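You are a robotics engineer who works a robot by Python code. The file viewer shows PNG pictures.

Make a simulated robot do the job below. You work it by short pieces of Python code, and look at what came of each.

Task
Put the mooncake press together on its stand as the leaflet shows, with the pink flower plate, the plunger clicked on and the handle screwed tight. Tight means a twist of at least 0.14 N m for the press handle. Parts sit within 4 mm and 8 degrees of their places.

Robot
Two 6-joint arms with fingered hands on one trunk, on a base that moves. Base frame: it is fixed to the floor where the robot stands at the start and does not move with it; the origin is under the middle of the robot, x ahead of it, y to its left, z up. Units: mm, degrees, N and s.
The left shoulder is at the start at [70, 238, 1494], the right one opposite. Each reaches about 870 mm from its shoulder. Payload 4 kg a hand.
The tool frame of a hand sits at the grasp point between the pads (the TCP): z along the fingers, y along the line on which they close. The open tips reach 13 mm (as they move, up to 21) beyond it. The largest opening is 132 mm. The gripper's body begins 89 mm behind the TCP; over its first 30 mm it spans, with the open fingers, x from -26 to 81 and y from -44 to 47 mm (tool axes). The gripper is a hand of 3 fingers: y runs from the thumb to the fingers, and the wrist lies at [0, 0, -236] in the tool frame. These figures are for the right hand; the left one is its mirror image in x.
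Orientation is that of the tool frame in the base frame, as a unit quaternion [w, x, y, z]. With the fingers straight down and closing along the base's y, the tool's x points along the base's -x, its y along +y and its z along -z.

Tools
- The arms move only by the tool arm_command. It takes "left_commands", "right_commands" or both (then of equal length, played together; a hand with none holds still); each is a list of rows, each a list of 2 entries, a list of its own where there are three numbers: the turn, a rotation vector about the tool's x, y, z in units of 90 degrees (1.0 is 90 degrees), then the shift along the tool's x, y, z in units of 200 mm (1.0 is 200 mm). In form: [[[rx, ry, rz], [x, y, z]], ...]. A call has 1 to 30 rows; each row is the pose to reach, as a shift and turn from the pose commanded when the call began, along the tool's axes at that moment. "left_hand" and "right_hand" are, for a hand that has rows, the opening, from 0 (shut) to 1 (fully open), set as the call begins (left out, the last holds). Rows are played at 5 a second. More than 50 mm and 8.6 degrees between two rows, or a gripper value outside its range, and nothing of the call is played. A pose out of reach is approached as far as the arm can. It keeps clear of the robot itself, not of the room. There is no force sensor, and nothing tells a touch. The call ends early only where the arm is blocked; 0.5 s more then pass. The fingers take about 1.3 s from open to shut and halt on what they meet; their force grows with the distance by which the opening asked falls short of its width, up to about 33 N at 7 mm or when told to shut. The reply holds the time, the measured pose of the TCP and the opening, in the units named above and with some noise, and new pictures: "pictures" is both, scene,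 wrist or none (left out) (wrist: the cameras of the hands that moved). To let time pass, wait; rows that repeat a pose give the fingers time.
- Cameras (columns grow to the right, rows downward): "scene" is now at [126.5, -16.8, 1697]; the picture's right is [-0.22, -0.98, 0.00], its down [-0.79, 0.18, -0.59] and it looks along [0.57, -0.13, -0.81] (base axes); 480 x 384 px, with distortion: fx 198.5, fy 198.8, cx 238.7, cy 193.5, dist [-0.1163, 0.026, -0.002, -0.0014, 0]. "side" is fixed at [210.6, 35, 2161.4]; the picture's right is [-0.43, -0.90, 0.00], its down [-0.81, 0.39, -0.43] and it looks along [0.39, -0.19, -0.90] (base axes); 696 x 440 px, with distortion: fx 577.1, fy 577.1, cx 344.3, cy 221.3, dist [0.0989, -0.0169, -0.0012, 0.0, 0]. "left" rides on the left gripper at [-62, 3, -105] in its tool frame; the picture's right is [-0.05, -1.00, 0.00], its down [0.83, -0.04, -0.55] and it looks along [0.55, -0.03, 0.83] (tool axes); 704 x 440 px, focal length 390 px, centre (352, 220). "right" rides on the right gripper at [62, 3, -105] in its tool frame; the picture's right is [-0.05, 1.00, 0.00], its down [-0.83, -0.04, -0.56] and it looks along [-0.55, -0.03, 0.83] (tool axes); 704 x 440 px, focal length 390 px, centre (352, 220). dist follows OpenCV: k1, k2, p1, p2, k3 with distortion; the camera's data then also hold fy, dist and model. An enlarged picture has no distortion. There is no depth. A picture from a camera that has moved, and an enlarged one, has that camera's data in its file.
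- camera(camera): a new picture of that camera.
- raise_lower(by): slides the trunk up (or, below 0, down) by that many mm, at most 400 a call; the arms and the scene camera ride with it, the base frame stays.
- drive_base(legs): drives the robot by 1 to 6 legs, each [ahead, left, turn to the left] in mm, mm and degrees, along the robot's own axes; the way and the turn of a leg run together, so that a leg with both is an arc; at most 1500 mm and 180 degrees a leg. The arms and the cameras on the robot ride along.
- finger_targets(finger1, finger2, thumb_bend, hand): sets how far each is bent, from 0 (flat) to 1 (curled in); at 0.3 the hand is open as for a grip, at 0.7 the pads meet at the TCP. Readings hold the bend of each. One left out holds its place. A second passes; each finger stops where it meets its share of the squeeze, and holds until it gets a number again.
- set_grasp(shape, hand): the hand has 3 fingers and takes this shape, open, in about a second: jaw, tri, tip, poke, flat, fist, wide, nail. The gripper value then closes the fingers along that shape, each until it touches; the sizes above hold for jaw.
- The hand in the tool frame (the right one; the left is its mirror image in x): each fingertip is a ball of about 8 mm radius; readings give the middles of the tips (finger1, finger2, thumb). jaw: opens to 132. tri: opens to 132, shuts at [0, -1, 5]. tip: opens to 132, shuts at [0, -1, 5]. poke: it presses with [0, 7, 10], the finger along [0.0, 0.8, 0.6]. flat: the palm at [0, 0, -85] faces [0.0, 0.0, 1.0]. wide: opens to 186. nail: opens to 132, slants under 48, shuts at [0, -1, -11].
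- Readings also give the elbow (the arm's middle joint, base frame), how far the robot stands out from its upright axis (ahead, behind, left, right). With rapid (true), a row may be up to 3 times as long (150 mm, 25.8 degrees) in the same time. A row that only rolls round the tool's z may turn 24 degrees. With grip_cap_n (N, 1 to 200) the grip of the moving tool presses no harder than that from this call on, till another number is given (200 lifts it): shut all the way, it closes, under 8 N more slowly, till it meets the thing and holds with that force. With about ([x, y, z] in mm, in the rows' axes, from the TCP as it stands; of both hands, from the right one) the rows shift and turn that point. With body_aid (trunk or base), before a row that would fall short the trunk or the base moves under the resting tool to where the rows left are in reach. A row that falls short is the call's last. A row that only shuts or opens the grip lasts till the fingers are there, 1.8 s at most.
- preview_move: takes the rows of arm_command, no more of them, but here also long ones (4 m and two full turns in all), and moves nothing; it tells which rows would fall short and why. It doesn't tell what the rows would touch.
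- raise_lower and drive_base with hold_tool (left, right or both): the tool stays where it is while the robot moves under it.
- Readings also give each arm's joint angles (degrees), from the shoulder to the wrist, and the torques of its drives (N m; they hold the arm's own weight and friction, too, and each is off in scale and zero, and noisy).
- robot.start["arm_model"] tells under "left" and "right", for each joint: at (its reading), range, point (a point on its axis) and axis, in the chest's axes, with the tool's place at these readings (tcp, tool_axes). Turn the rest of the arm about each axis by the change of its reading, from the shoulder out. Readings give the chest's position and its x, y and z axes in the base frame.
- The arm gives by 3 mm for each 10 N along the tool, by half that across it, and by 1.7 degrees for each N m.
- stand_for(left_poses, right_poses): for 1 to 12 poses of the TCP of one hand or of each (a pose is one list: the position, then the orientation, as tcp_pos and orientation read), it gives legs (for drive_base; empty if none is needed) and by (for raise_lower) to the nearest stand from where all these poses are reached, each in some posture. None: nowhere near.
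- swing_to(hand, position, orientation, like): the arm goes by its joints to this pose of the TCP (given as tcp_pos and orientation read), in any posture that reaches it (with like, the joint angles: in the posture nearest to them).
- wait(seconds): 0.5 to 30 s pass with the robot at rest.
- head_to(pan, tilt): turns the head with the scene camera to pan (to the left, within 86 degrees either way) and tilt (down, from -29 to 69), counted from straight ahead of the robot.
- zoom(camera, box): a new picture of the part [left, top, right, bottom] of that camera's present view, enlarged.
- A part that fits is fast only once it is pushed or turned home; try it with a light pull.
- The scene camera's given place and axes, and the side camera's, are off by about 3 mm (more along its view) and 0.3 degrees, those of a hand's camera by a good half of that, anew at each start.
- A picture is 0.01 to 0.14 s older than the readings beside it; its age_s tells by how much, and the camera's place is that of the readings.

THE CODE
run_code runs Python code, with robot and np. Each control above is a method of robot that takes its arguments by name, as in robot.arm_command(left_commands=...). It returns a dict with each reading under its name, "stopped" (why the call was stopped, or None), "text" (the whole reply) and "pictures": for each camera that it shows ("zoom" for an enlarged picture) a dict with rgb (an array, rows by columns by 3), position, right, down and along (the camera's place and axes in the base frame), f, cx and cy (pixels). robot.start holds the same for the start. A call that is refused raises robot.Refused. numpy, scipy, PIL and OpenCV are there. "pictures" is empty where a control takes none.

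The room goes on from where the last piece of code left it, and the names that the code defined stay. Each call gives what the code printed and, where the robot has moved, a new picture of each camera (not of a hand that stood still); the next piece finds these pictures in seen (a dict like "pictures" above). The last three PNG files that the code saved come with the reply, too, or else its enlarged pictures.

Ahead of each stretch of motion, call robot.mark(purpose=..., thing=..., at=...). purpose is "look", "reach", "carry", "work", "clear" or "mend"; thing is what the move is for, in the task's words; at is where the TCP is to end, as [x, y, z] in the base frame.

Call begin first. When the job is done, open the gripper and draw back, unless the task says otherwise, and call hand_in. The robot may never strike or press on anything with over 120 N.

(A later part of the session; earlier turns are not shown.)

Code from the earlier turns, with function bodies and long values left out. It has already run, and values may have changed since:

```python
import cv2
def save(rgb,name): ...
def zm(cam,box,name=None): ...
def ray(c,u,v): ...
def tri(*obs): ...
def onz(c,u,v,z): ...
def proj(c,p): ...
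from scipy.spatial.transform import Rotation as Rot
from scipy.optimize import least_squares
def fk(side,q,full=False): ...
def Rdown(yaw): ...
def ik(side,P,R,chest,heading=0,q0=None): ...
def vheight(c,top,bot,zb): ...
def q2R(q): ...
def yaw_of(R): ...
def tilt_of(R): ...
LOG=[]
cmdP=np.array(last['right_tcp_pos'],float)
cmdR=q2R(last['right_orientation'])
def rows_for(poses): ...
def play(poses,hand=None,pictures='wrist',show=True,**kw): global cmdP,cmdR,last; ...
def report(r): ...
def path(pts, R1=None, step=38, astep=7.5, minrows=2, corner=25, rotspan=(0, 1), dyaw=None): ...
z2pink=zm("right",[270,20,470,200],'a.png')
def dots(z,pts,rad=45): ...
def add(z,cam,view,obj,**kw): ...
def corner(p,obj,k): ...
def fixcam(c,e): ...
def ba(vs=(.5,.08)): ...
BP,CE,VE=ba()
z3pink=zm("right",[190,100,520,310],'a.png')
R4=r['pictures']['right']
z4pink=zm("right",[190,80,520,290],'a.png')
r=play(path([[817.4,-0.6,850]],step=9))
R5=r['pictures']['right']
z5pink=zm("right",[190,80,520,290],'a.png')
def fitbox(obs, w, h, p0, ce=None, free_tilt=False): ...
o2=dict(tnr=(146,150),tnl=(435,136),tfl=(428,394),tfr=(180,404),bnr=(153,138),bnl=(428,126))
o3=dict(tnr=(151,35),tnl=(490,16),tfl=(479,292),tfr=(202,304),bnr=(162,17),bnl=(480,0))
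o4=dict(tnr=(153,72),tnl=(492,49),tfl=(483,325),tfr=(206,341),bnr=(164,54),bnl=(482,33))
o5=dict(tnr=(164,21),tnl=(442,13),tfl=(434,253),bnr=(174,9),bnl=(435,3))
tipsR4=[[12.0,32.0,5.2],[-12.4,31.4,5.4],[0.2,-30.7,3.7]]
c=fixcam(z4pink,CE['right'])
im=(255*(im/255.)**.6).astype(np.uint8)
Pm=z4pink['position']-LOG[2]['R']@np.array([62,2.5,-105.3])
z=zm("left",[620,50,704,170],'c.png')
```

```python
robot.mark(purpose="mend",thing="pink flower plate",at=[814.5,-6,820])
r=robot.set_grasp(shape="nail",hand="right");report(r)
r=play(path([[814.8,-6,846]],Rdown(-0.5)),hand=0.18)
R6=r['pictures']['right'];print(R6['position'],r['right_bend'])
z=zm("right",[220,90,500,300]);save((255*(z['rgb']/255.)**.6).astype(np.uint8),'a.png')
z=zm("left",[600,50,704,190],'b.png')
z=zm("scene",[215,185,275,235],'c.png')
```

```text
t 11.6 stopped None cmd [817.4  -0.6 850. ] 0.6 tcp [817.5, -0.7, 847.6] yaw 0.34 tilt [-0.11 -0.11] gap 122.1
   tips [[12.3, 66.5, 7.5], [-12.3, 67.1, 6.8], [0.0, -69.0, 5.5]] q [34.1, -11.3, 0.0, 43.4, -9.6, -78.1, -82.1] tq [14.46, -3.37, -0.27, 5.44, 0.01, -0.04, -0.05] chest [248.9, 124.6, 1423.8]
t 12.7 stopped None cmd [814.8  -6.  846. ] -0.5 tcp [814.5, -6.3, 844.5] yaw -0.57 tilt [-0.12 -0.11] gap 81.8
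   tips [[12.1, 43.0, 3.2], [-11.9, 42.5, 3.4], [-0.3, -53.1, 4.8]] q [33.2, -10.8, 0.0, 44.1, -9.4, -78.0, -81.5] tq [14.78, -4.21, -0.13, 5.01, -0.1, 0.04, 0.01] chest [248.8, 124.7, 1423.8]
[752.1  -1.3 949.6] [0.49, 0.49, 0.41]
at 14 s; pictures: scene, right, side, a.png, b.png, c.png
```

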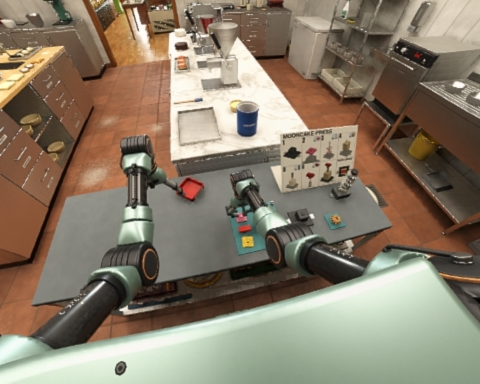

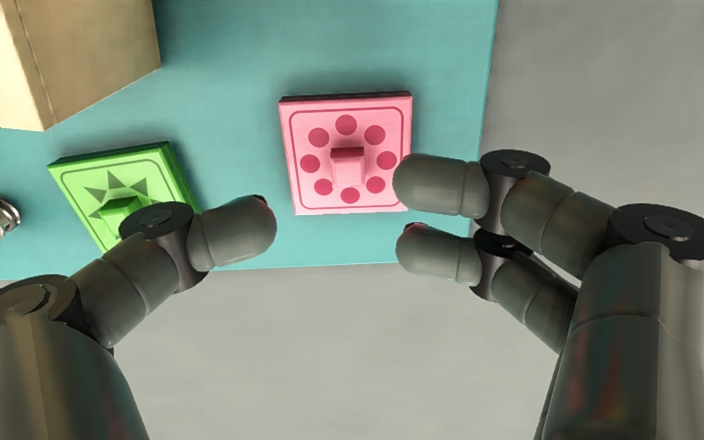

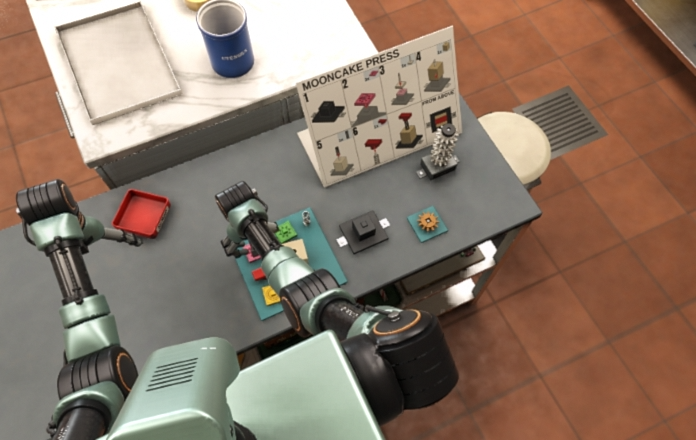

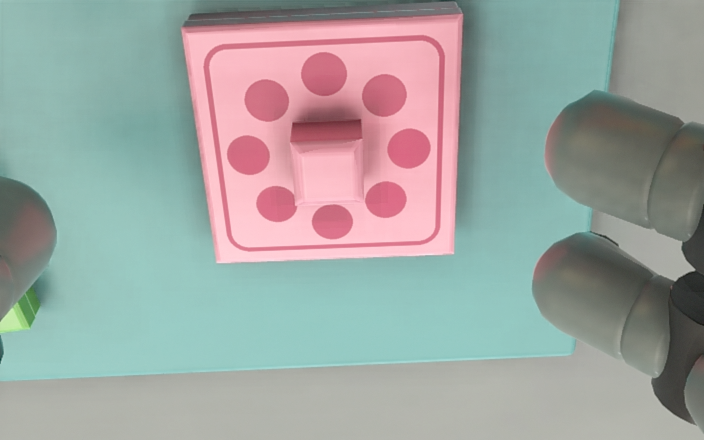

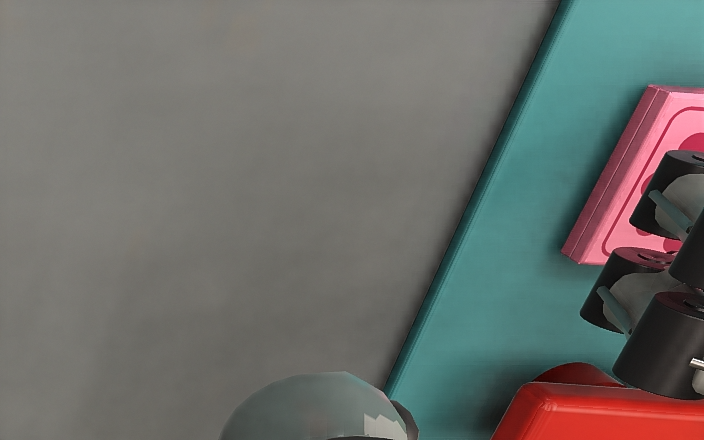

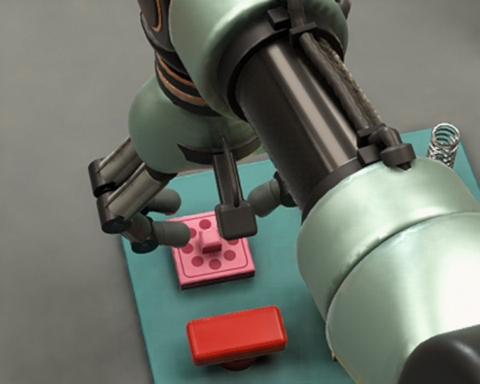

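```python
r=robot.wait(seconds=0.5);report(r);last=r
R6=robot.camera(camera='right')['pictures']['right'];print(R6['position'])
z6=zm("right",[220,80,500,300]);save((255*(z6['rgb']/255.)**.6).astype(np.uint8),'a.png')
z=zm("left",[600,50,704,190],'b.png')
z=zm("scene",[215,190,270,234],'c.png')
```

```text
t 14.2 stopped None cmd [814.8  -6.  846. ] -0.5 tcp [814.7, -6.0, 844.6] yaw -0.57 tilt [-0.12 -0.11] gap 25.2
   tips [[12.1, 18.2, -11.4], [-12.4, 19.6, -11.8], [0.4, -22.6, -12.4]] q [33.3, -10.9, 0.0, 44.1, -9.4, -78.0, -81.5] tq [13.82, -3.24, 0.17, 5.11, 0.01, -0.06, 0.03] chest [248.8, 124.6, 1423.8]
[752.2  -1.1 949.7]
at 14 s; pictures: scene, right, side, a.png, b.png, c.png
```

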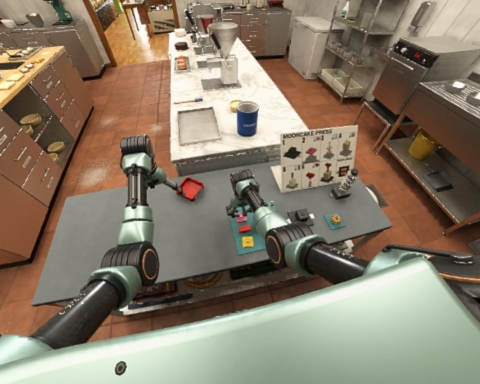

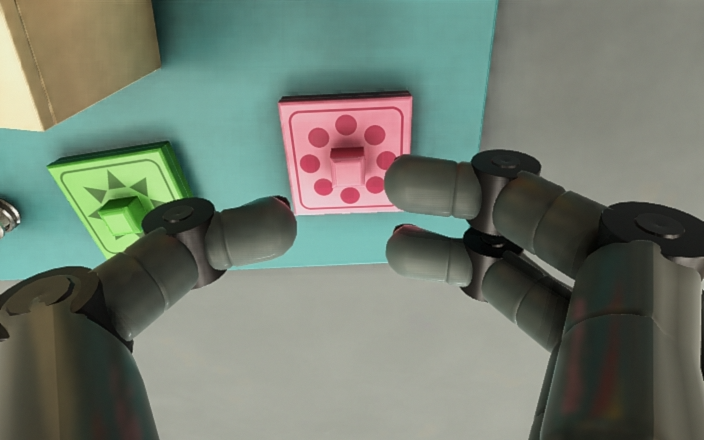

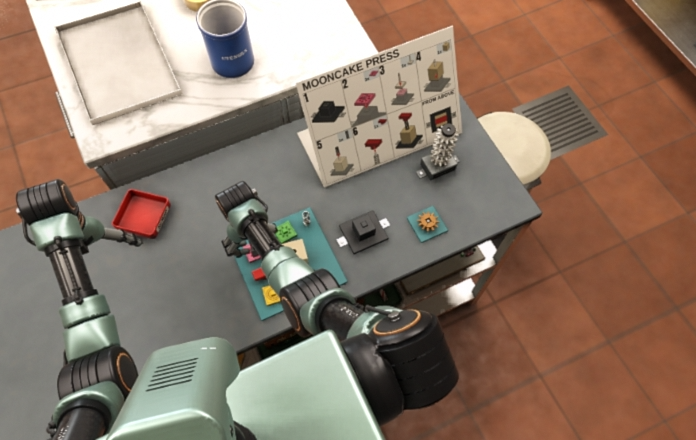

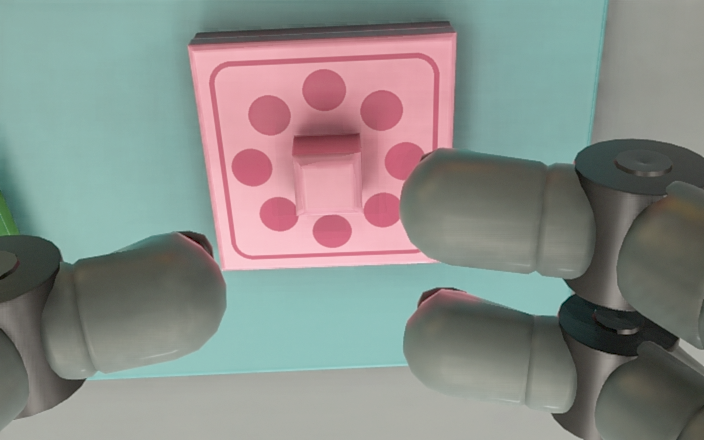

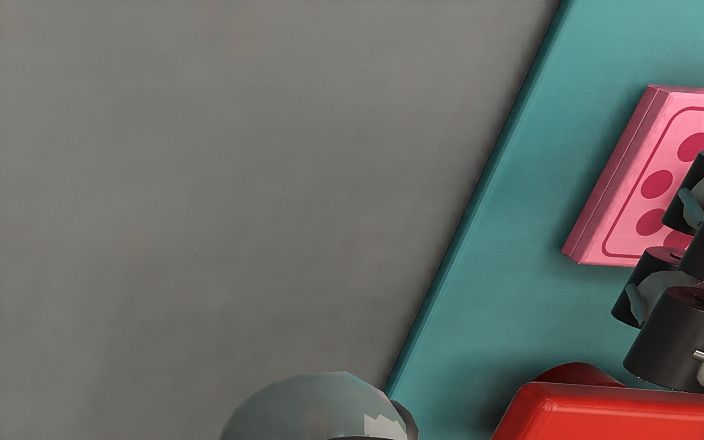

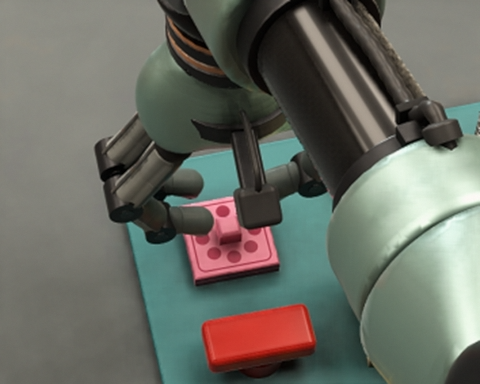

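```python
x,e=fitbox([(z6,dict(tnr=(188,44),tnl=(457,32),tfr=(222,270),bnr=(197,32),bnl=(449,21)))],45.8,7.5,[817,0,807,0]);print(x,e)
def tcp_from_cam(r):
    return r['pictures']['right']['position']-q2R(r['right_orientation'])@np.array([62,2.9,-105.2])
print([ (L['R'].T@(L['cam']['position']-L['P'])).round(1) for L in LOG])
dx=x[0]-814.6;dy=x[1]+0.5-(-6.1)
r=play(path([[cmdP[0]+dx,cmdP[1]+dy,811.8]],Rdown(-0.5+x[3]+0.57),step=11))
z7=zm("right",[220,110,500,320]);save((255*(z7['rgb']/255.)**.7).astype(np.uint8),'a.png')
```

```text
[815.17  -5.09 806.51  -0.93] 1.0
[array([  62.1,    2. , -105.1]), array([  61.6,    2.2, -105.6]), array([  62.4,    3.1, -105.4]), array([  63.3,    2.5, -105.7]), array([  62.7,    4.2, -105. ])]
t 15.7 stopped None cmd [815.37  -4.49 811.8 ] -0.86 tcp [816.4, -5.2, 811.9] yaw -0.57 tilt [-0.   -0.11] gap 23.6
   tips [[12.1, 19.8, -10.7], [-12.1, 20.3, -10.6], [0.1, -21.1, -12.1]] q [39.8, -10.1, 0.0, 26.6, -8.5, -67.0, -79.6] tq [13.52, -3.79, -0.03, 4.26, -0.06, -0.12, -0.06] chest [248.5, 124.7, 1423.8]
at 16 s; pictures: scene, right, side, a.png
```

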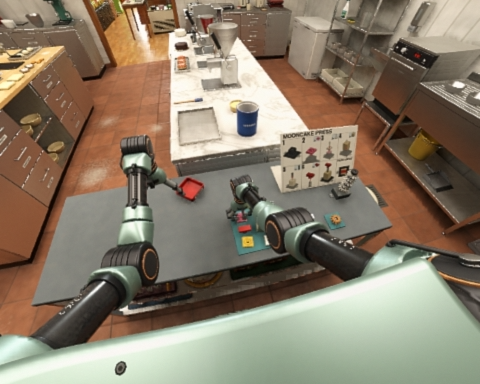

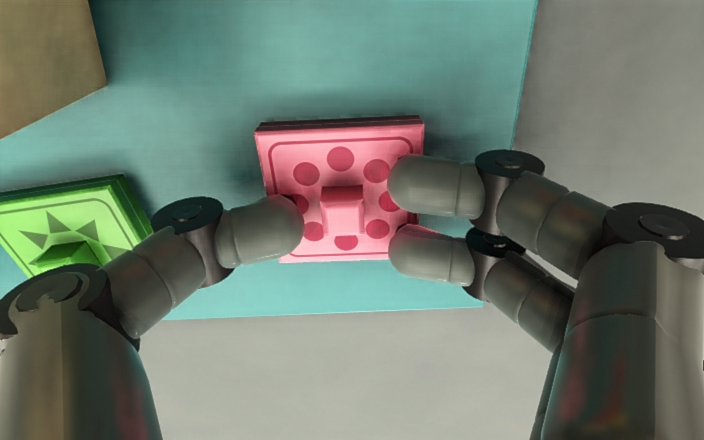

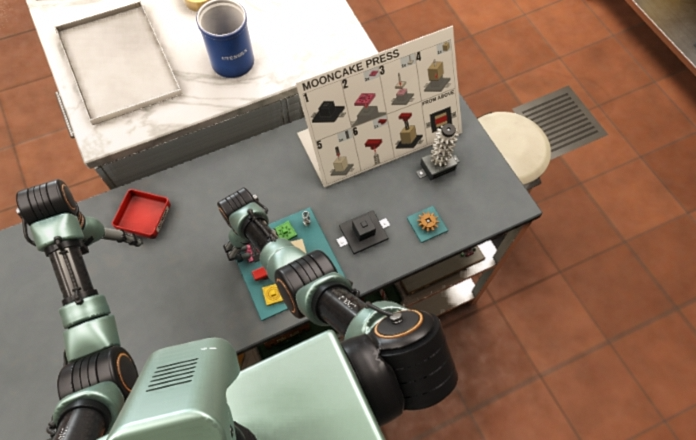

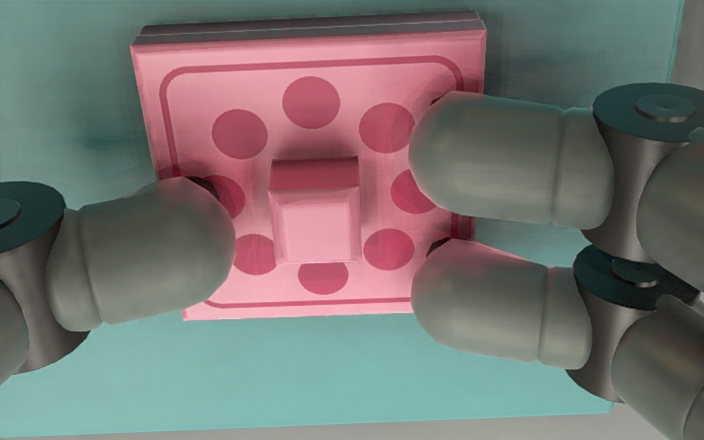

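```python
o7=dict(tnr=(130,44),tnl=(487,28),tfr=(184,321),bnr=(143,25),bnl=(476,10))
x,e=fitbox([(z7,o7)],45.8,7.5,[817,0,807,0]);print(x,e,z7['position'],z7['position']-x[:3])
for z,o in ((z3pink,o3),(z4pink,o4)):
    xx,e=fitbox([(z,o)],45.8,7.5,[817,0,807,0]);print(z['position']-xx[:3])
c=fixcam(z7,CE['right']);im=cv2.resize(z7['rgb'],None,fx=1.5,fy=1.5,interpolation=cv2.INTER_CUBIC)
im=(255*(im/255.)**.7).astype(np.uint8)
Rm=LOG[-1]['R'];Pm=z7['position']-Rm@np.array([62.2,2.7,-105.3])
for t in last['right_fingertips']:
    p=Pm+Rm@t;uv=proj(c,p)*1.5;rad=1.5*8*c['f']/((p-c['position'])@c['along']);print(p-x[:3])
    cv2.circle(im,tuple(int(x) for x in uv),int(rad),(255,255,0),1)
for zz in (8,16.5):
    pts=np.array([proj(c,x[:3]+Rot.from_euler('z',x[3],degrees=True).apply([6*a,6*b,zz])) for a,b in((1,1),(1,-1),(-1,-1),(-1,1))])*1.5
    cv2.polylines(im,[pts.round().astype(np.int32)],True,(0,0,255),1)
save(im,'a.png')
z=zm("scene",[218,195,266,233],'b.png')
z=zm("side",[225,225,285,270],'c.png')
```

```text
[815.31  -5.98 806.97  -0.83] 1.01 [754.6  -1.  917.4] [-60.71   4.98 110.43]
[-59.24   3.   118.  ]
[-58.8    2.45 118.46]
[-10.44  21.39  15.8 ]
[13.76 21.64 15.7 ]
[  1.15 -19.63  17.28]
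at 16 s; pictures: a.png, b.png, c.png
```

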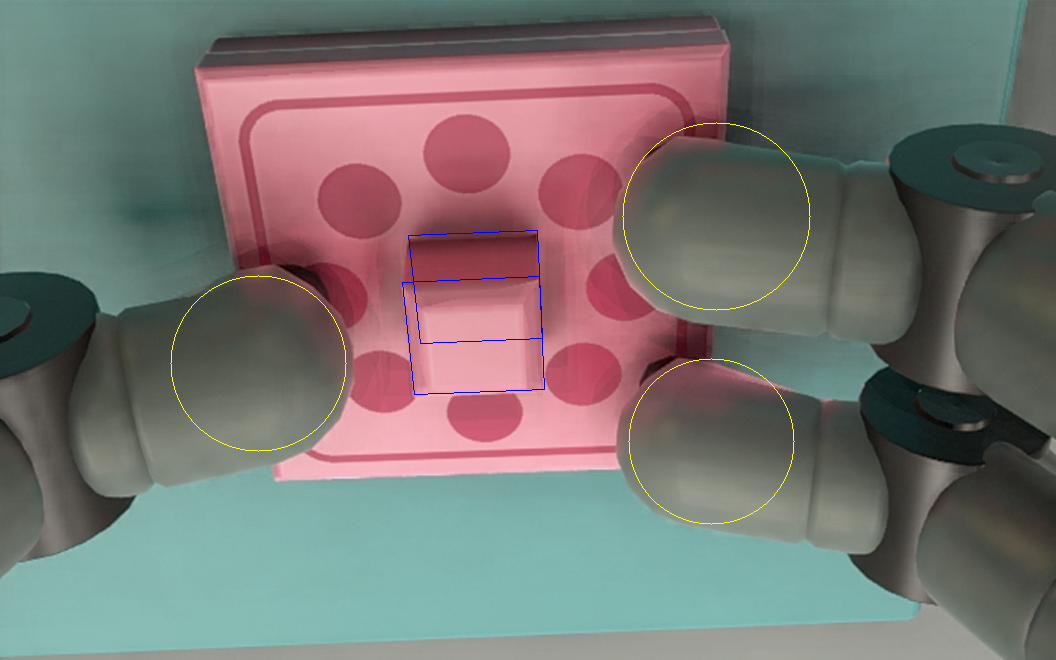

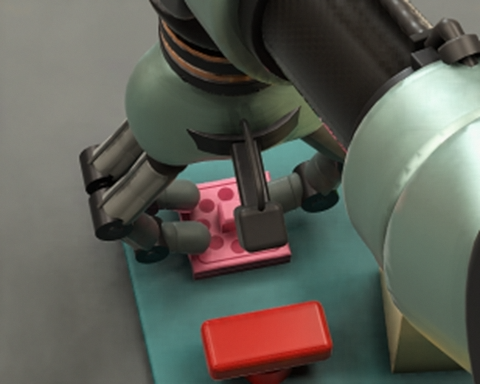

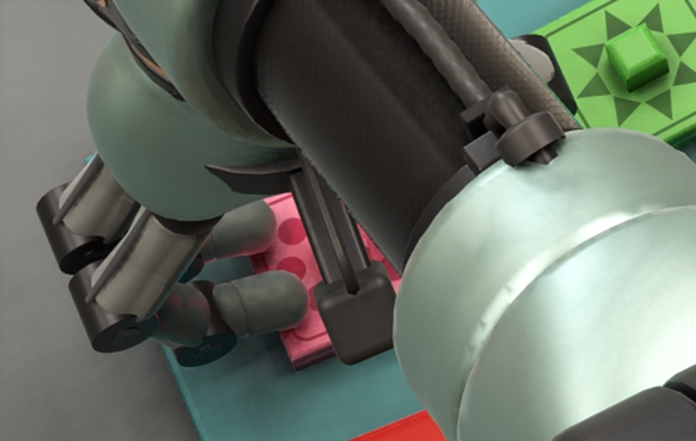

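```python
Rt=Rot.from_euler('x',2.5,degrees=True).as_matrix()@cmdR
Pn=cmdP+[-0.8,-0.7,-0.9]
r=play([(Pn,Rt)]*5,hand=0,grip_cap_n=5)
print(r['right_bend'])
z8=zm("right",[220,110,500,320]);save((255*(z8['rgb']/255.)**.7).astype(np.uint8),'a.png')
```

```text
t 17.2 stopped None cmd [814.57  -5.19 810.9 ] -0.86 tcp [814.4, -6.8, 811.4] yaw -0.80 tilt [0.02 2.52] gap 7.2
   tips [[11.6, 13.8, -11.3], [-12.0, 6.6, -11.9], [-0.6, -11.7, -13.2]] q [38.7, -9.1, 0.0, 28.6, -5.0, -67.3, -81.5] tq [13.23, -2.15, -0.27, 3.31, 0.18, -0.03, -0.06] chest [248.3, 124.7, 1423.8]
[0.72, 0.75, 0.89]
at 17 s; pictures: scene, right, side, a.png
```

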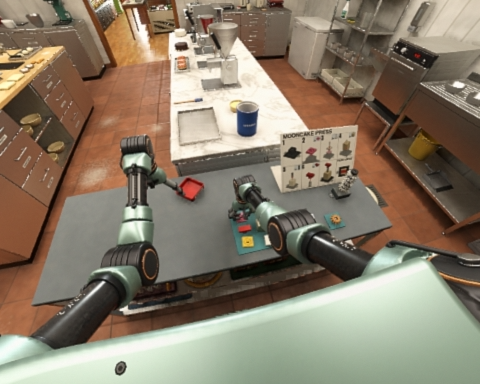

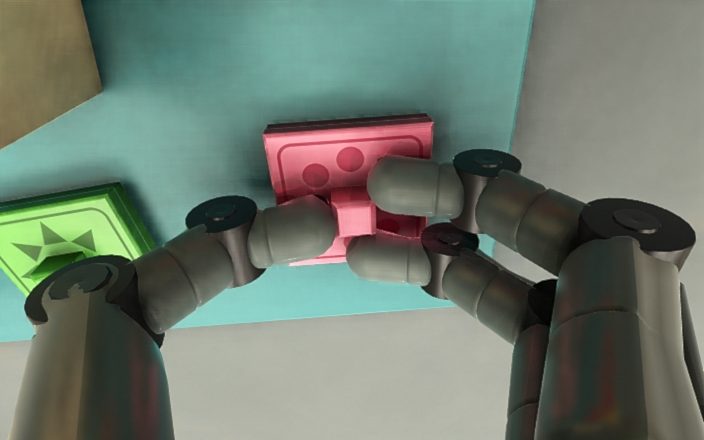

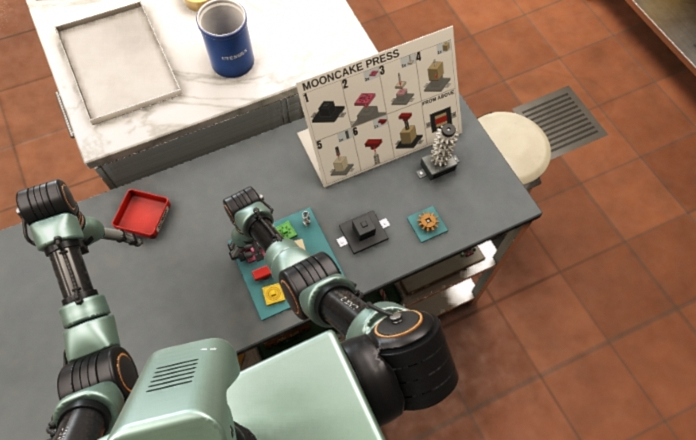

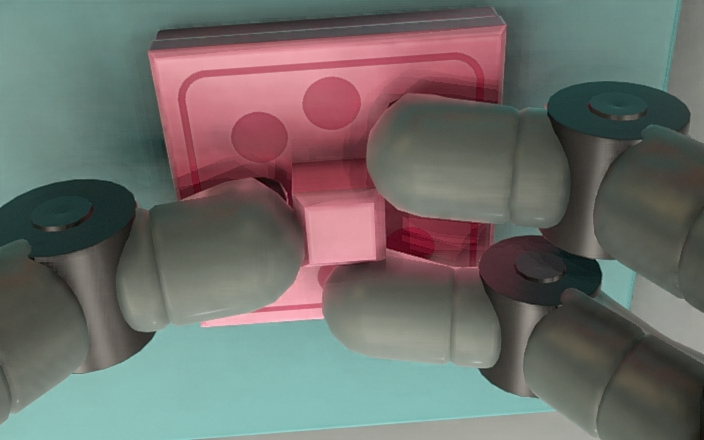

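```python
robot.mark(purpose="carry",thing="pink flower plate",at=[748,-279,856])
r=play([(cmdP+[0,0,d],cmdR) for d in (3,9,16,24)])
print(r['right_bend'])
z9=zm("right",[220,110,500,320]);save((255*(z9['rgb']/255.)**.7).astype(np.uint8),'a.png')
z=zm("left",[600,50,704,190],'b.png')
```

```text
t 18.5 stopped None cmd [814.57  -5.19 834.9 ] -0.86 tcp [813.4, -4.7, 834.8] yaw -0.80 tilt [-0.1   2.52] gap 3.5
   tips [[12.3, 12.3, -10.2], [-11.9, 5.8, -9.7], [0.2, -11.0, -11.7]] q [33.6, -9.7, 0.0, 41.8, -5.7, -75.6, -82.3] tq [14.75, -3.29, -0.17, 4.71, 0.03, 0.0, -0.08] chest [248.8, 124.6, 1423.8]
[0.72, 0.75, 0.89]
at 18 s; pictures: scene, right, side, a.png, b.png
```

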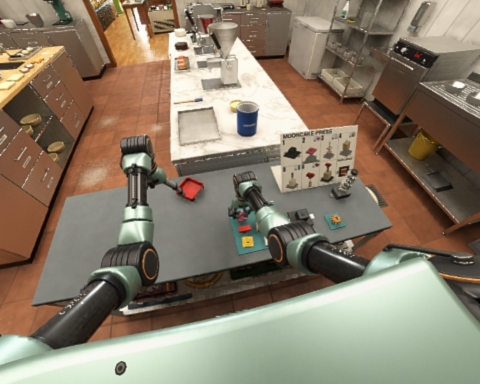

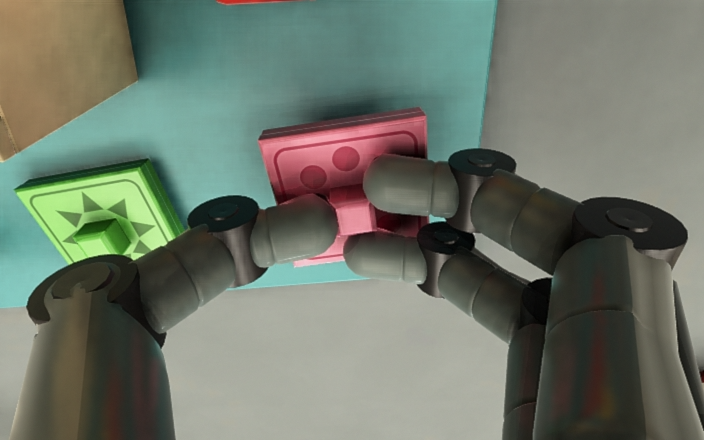

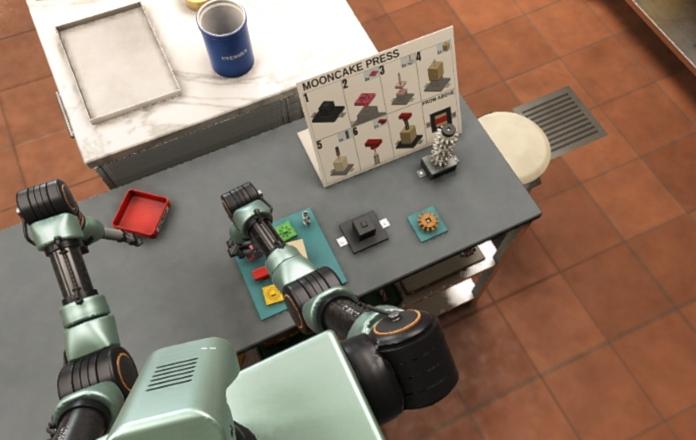

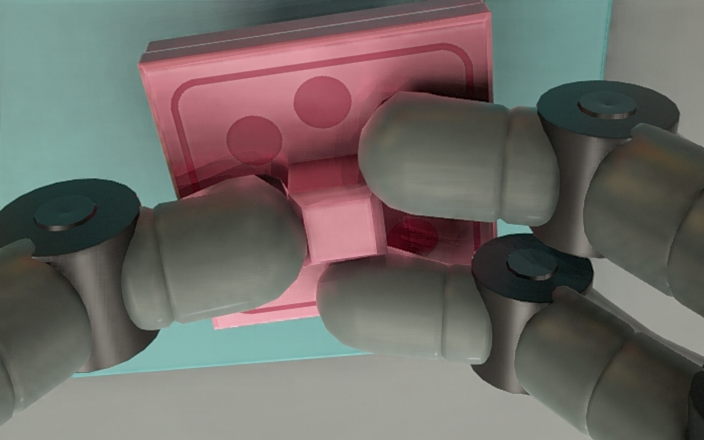

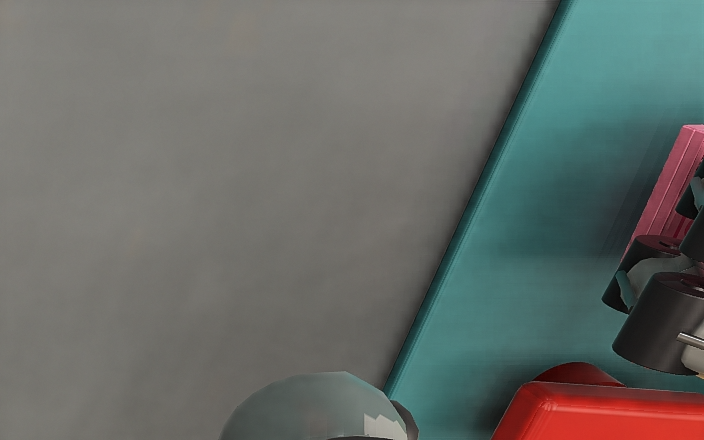

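```python
z9a=zm("right",[245,100,445,225],'a.png')
z9b=zm("right",[270,180,410,275],'b.png')
o9=dict(tnr=(138,64),tnl=(492,13),tfr=(216,329),bnr=(150,42),bnl=(482,-1))
print(fitbox([(z9,o9)],45.8,7.5,[817,0,830,0],free_tilt=True))
o8=dict(tnr=(149,52),tnl=(506,25),tfr=(203,327),bnr=(158,30),bnl=(493,7))
print(fitbox([(z8,o8)],45.8,7.5,[817,0,807,0],free_tilt=True))
print(fitbox([(z7,o7)],45.8,7.5,[817,0,807,0],free_tilt=True))
```

```text
(array([812.27,  -2.51, 829.09,   4.15,   2.46,   0.01]), np.float64(1.15))
(array([816.15,  -3.62, 805.57,  -0.57,  -0.2 ,  -0.26]), np.float64(0.59))
(array([815.46,  -6.  , 806.93,  -0.87,  -0.12,  -0.88]), np.float64(0.71))
at 18 s; pictures: a.png, b.png
```

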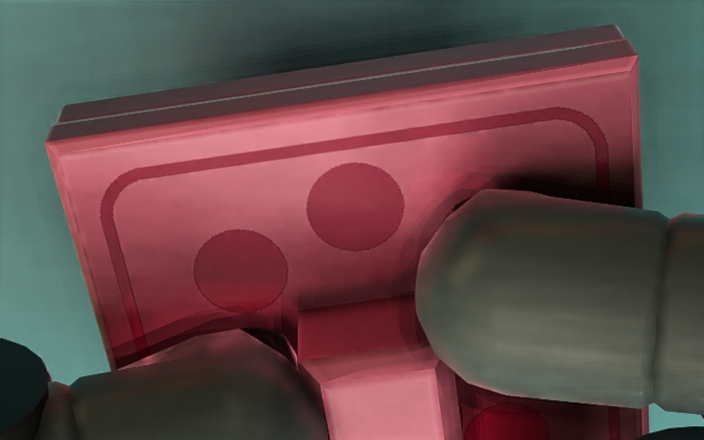

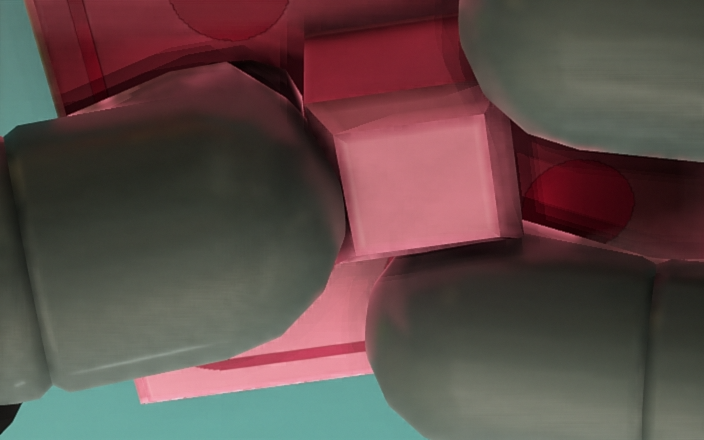

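```python
obs=[(z9a,dict(tnr=(46,142),tnl=(640,55),bnr=(63,105),bnl=(619,24))),(z9b,dict(tfr=(141,404)))]
x,e=fitbox(obs,45.8,7.4,[817,0,830,0],free_tilt=True);print(x,e)
def boxR(x): 
    Rb=Rot.from_euler('z',x[3],degrees=True).as_matrix()
    return Rot.from_rotvec(np.radians([x[4],x[5],0])).as_matrix()@Rb if len(x)>4 else Rb
Pm=np.array(last['right_tcp_pos']);dR=Rot.from_euler('z',-0.15,degrees=True).as_matrix()@boxR(x).T
Rn=dR@cmdR;off=dR@(Pm-x[:3]);print(off,yaw_of(Rn),tilt_of(Rn))
tgt=np.array([748.0,-279.0,869])+off
ps=path([[cmdP[0],cmdP[1]-4,893],[tgt[0]+3,tgt[1]+12,897],tgt],Rn,step=26,corner=40)
print(len(ps),robot.preview_move(right_commands=rows_for(ps))['text'])
r=play(ps)
z10=zm("right",[200,20,500,300],'a.png')
```

```text
[812.09  -2.77 828.65   3.7   -0.25   0.43] 1.0
[ 1.13 -2.04  6.15] -4.706242662249188 [0.62 2.71]
19 every row is in reach
right fingertips at the last pose, as now bent (base frame): [[737.0, -268.0, 885.0], [761.0, -276.0, 885.0], [747.0, -293.0, 886.0]]
t 23.3 stopped None cmd [ 749.13 -281.04  875.15] -4.71 tcp [748.1, -279.6, 874.6] yaw -4.82 tilt [0.33 2.51] gap 3.2
   tips [[11.9, 13.0, -11.0], [-11.9, 5.8, -9.7], [0.2, -11.0, -11.7]] q [17.9, 22.5, 0.0, 68.4, 24.1, -87.7, -93.4] tq [11.05, 5.22, -0.23, 4.77, -0.08, -0.05, 0.07] chest [249.0, 123.1, 1423.9]
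at 23 s; pictures: scene, right, side, a.png
```

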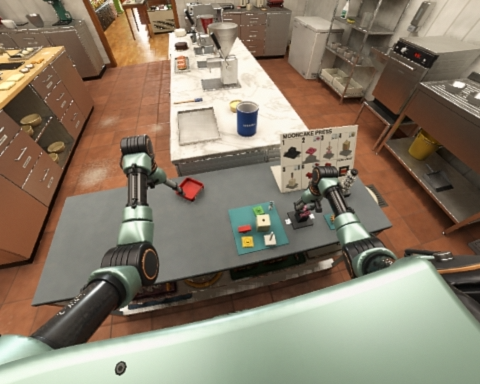

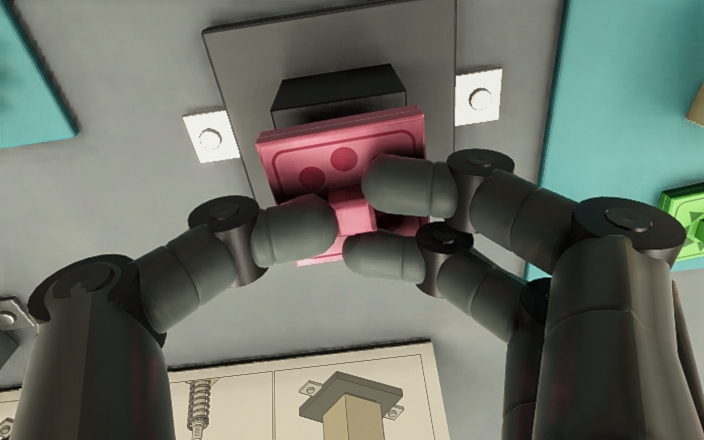

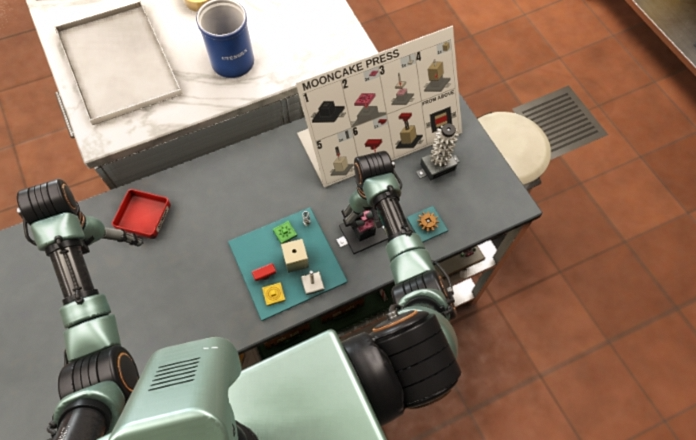

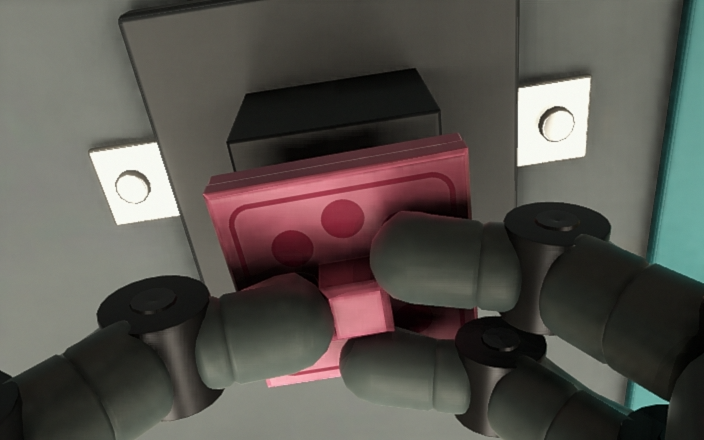

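```python
def gam(z,name,g=.6,k=1):
    im=z['rgb']
    if k!=1: im=cv2.resize(im,None,fx=k,fy=k,interpolation=cv2.INTER_CUBIC)
    save((255*(im/255.)**g).astype(np.uint8),name)
z10a=zm("right",[245,55,440,177]);gam(z10a,'a.png')
z10b=zm("right",[270,180,410,275]);gam(z10b,'b.png')
zS6=zm("side",[330,200,395,250]);gam(zS6,'c.png',.7)
```

```text
at 23 s; pictures: a.png, b.png, c.png
```

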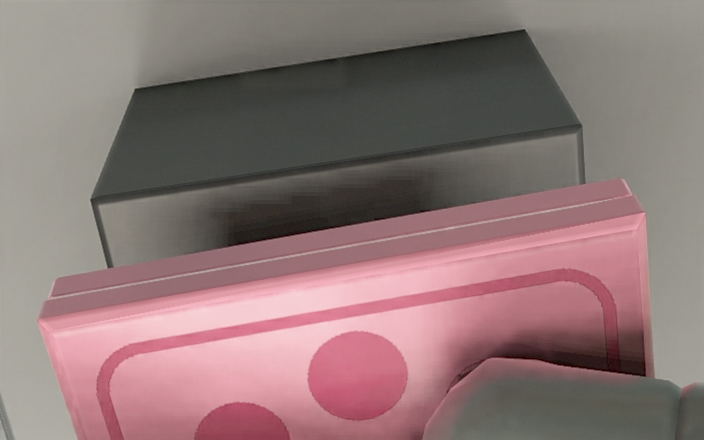

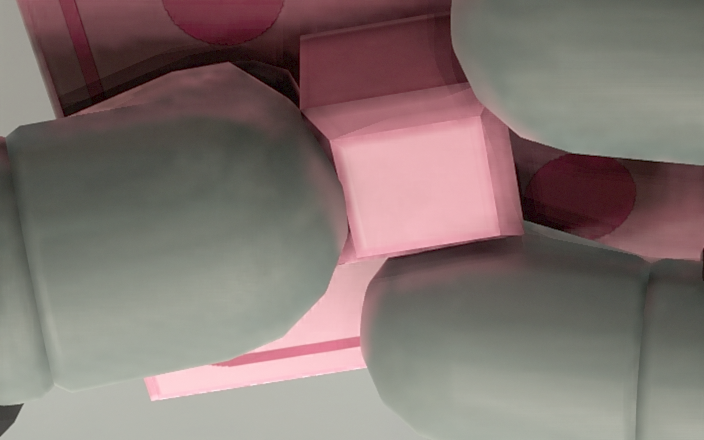

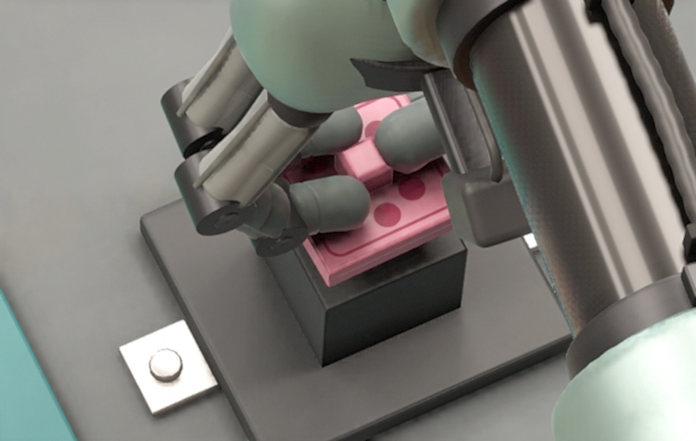

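```python
xb,e=fitbox([(z10a,dict(tnr=(90,199),tnl=(582,124),bnr=(135,89),bnl=(526,29)))],44.7,39.5,[748,-279,811,0]);print('block',xb,e)
op=[(z10a,dict(tnr=(38,319),tnl=(646,212),bnr=(56,278),bnl=(626,179))),(z10b,dict(tfr=(151,401)))]
xp,e=fitbox(op,45.8,7.4,[748,-279,869,0],free_tilt=True);print('plate',xp,e)
xp2,e=fitbox(op,45.8,7.4,[748,-279,869,0]);print('plate level',xp2,e)
for c,nm in ((fixcam(zS6,CE['side']),'side'),):
    p=dict(BP);print([proj(c,corner(p,'block',k)) for k in('tnl','bnl','tnr')])
    print([proj(c,xp[:3]-xb[:3]+[BP['block_x'],BP['block_y'],BP['block_z']]+boxR(xp)@np.array([-22.9,22.9,h])) for h in (0,7.4)])
```

```text
block [ 747.58 -278.62  811.34    0.02] 0.41
plate [ 747.88 -278.04  868.8     1.55    0.27    1.67] 1.04
plate level [ 748.25 -278.08  868.47    1.4 ] 2.92
[array([325.93, 310.47]), array([322.26, 366.79]), array([467.2 , 249.53])]
[array([327.71, 286.47]), array([328.2 , 274.73])]
at 23 s; pictures: none, as the robot has not moved
```

```python
def retarget(xp,goal,Rgoal,frac_tilt=1.0):
    # new commanded pose that takes the held part from pose xp to goal
    x=np.array(xp,float).copy()
    if len(x)>4: x[4:]*=frac_tilt
    dR=Rgoal@boxR(x).T;Pm=np.array(last['right_tcp_pos'])
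    return cmdP+(np.array(goal)+dR@(Pm-x[:3])-Pm),dR@cmdR
Rz=lambda a: Rot.from_euler('z',a,degrees=True).as_matrix()
Pn,Rn=retarget(xp,[xb[0],xb[1],xb[2]+39.7+6.5],Rz(xb[3]),.7)
r=play(path([Pn],Rn,step=5))
z11a=zm("right",[245,60,440,182]);gam(z11a,'a.png')
z11b=zm("right",[270,180,410,275]);gam(z11b,'b.png')
zS7=zm("side",[330,200,395,250]);gam(zS7,'c.png',.7)
```

```text
t 24.4 stopped None cmd [ 748.68 -281.6   863.9 ] -6.23 tcp [748.3, -282.2, 864.1] yaw -6.00 tilt [1.74 2.55] gap 3.2
   tips [[11.9, 13.0, -11.0], [-12.0, 5.7, -10.9], [0.2, -11.0, -11.7]] q [16.9, 22.5, 0.0, 67.9, 24.2, -84.8, -92.6] tq [10.7, 4.98, -0.2, 5.17, 0.02, 0.06, -0.05] chest [248.9, 123.1, 1423.9]
at 24 s; pictures: scene, right, side, a.png, b.png, c.png
```

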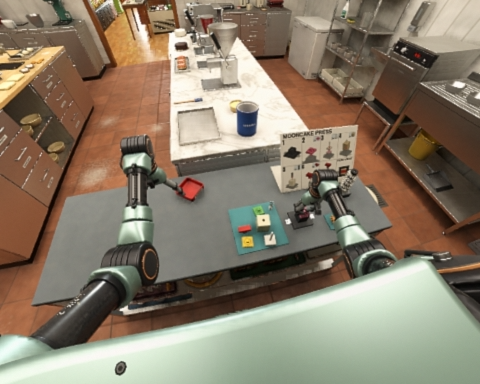

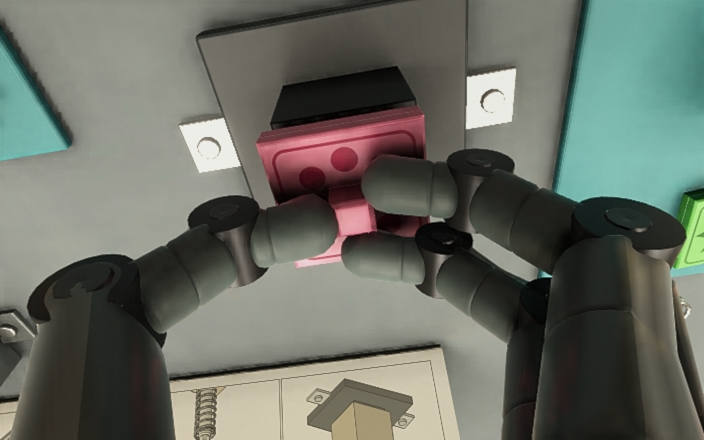

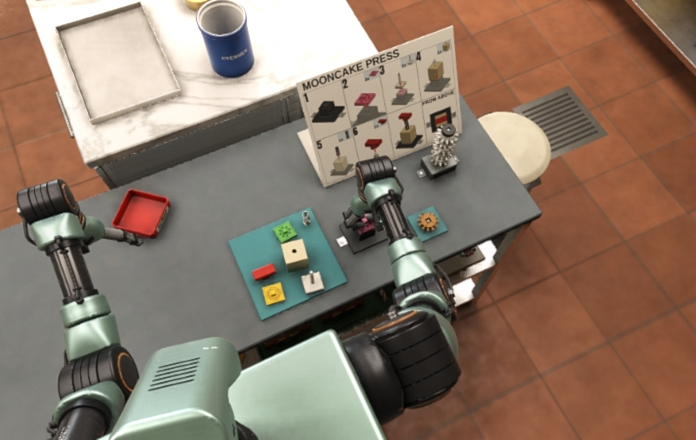

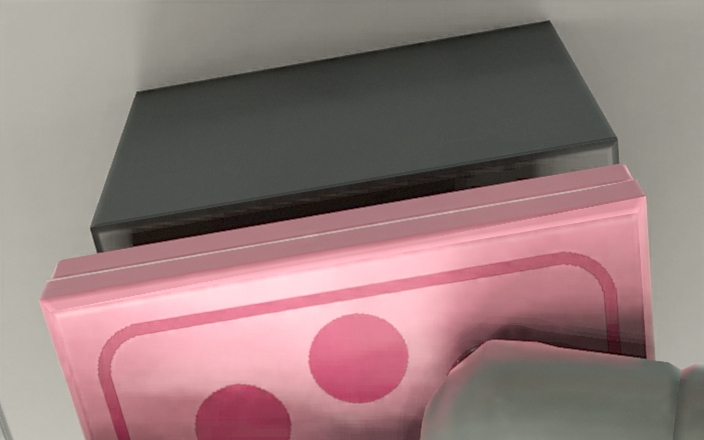

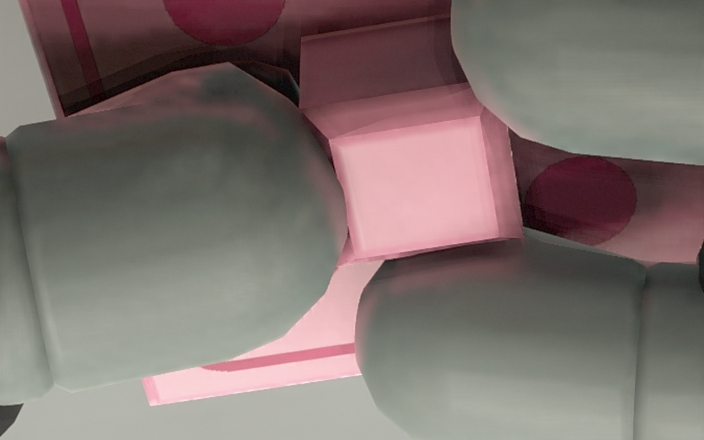

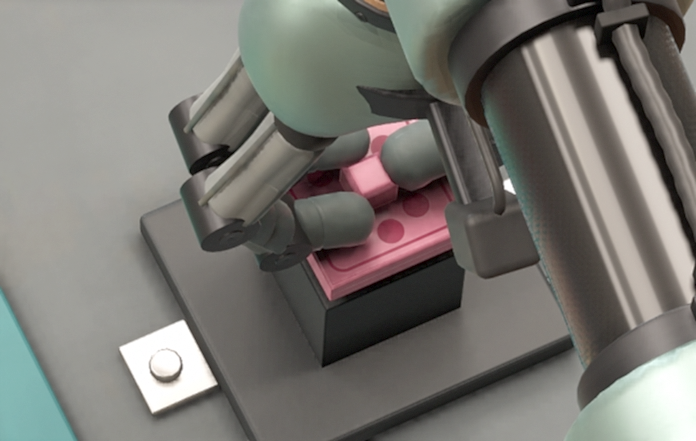

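```python
xb,e=fitbox([(z11a,dict(tnr=(90,229),tnl=(618,139),bnr=(137,92),bnl=(549,20)))],44.7,39.5,[748,-279,811,0]);print('block',xb,e)
op=[(z11a,dict(tnr=(39,300),tnl=(647,196),bnr=(58,261),bnl=(626,164))),(z11b,dict(tfr=(150,406)))]
xp,e=fitbox(op,45.8,7.4,[748,-279,869,0],free_tilt=True);print('plate',xp,e)
d=np.array([xb[0],xb[1],xb[2]+39.7])-xp[:3];print(d)
if np.abs(d[:2]).max()<2:
    p0=cmdP.copy();Rn=Rz(xb[3]-xp[3])@cmdR
    r=play([(p0+[d[0],d[1],-1.5],Rn),(p0+[d[0],d[1],-3.5],Rn),(p0+[d[0],d[1],d[2]],Rn),(p0+[d[0],d[1],d[2]-1.2],Rn)])
    z12a=zm("right",[245,60,440,182]);gam(z12a,'a.png')
    zS8=zm("side",[330,200,395,250]);gam(zS8,'b.png',.7)
    z=zm("scene",[280,195,330,235]);gam(z,'c.png',.7)
```

```text
block [ 747.9  -279.81  810.63    0.05] 0.81
plate [ 747.94 -280.82  857.98    0.21    0.13   -0.48] 1.16
[-0.04  1.01 -7.65]
t 25.7 stopped None cmd [ 748.64 -280.6   855.05] -6.39 tcp [747.3, -280.0, 855.3] yaw -6.57 tilt [1.74 2.42] gap 3.6
   tips [[11.9, 13.0, -11.0], [-12.1, 4.9, -11.7], [0.2, -11.5, -12.7]] q [17.1, 22.0, 0.0, 66.2, 23.8, -83.5, -92.6] tq [9.84, 4.57, 0.01, 4.13, -0.19, -0.02, 0.01] chest [249.1, 124.7, 1424.1]
at 26 s; pictures: scene, right, side, a.png, b.png, c.png
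```

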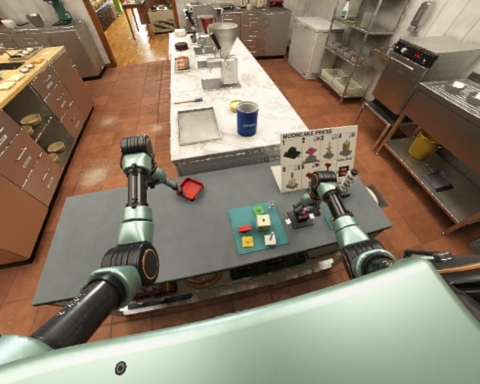

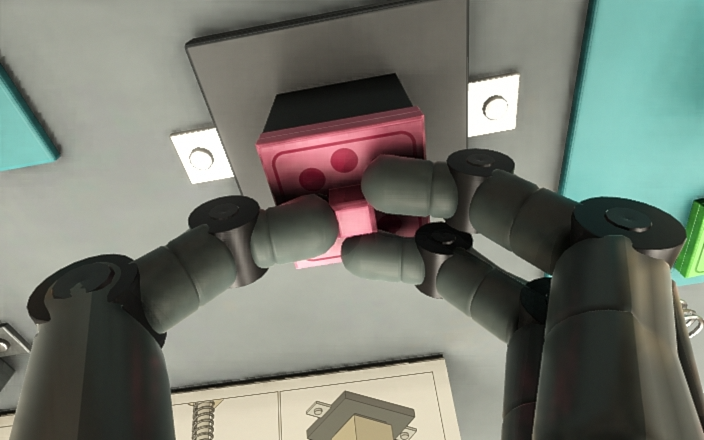

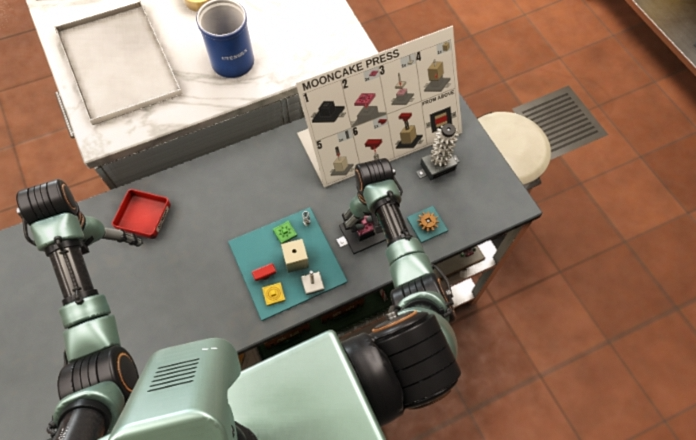

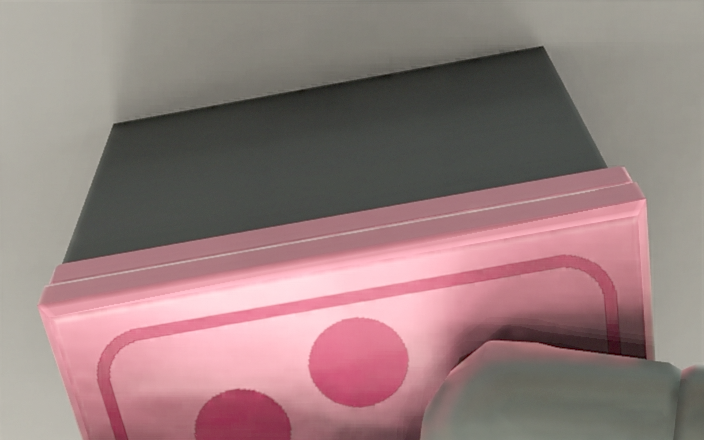

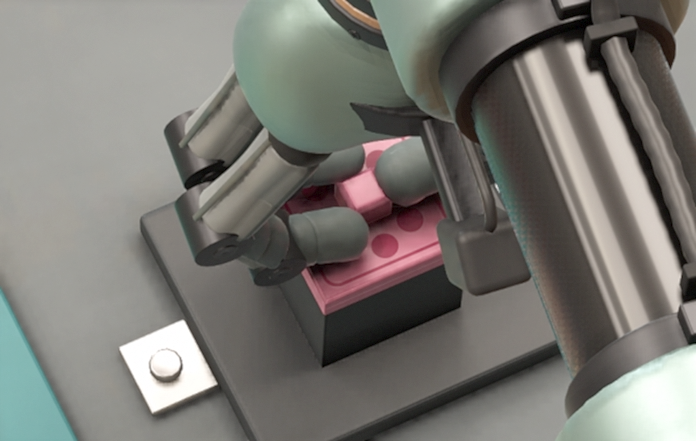

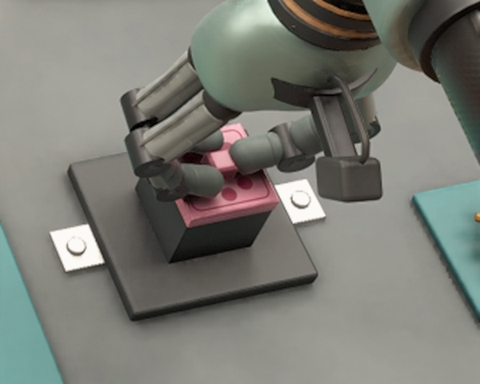

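```python
robot.mark(purpose="clear",thing="pink flower plate",at=[748,-281,885])
p0=cmdP.copy()
r=play([(p0+[0,0,.8],cmdR),(p0+[0,0,1.5],cmdR),(p0+[0,0,2],cmdR),(p0+[0,0,8],cmdR),(p0+[0,0,20],cmdR),(p0+[0,0,30],cmdR)],hand=0.22,grip_cap_n=12)
z13=zm("right",[230,40,490,240]);gam(z13,'a.png',.8)
```

```text
t 28.4 stopped None cmd [ 748.64 -280.6   885.05] -6.39 tcp [747.7, -281.5, 884.3] yaw -6.57 tilt [1.74 2.42] gap 28.0
   tips [[12.2, 22.2, -11.3], [-12.2, 22.2, -10.7], [-0.1, -23.2, -11.9]] q [16.0, 23.7, 0.0, 72.5, 25.4, -88.3, -90.5] tq [10.85, 5.62, -0.33, 4.74, 0.14, 0.05, -0.01] chest [249.1, 123.9, 1423.8]
at 28 s; pictures: scene, right, side, a.png
```

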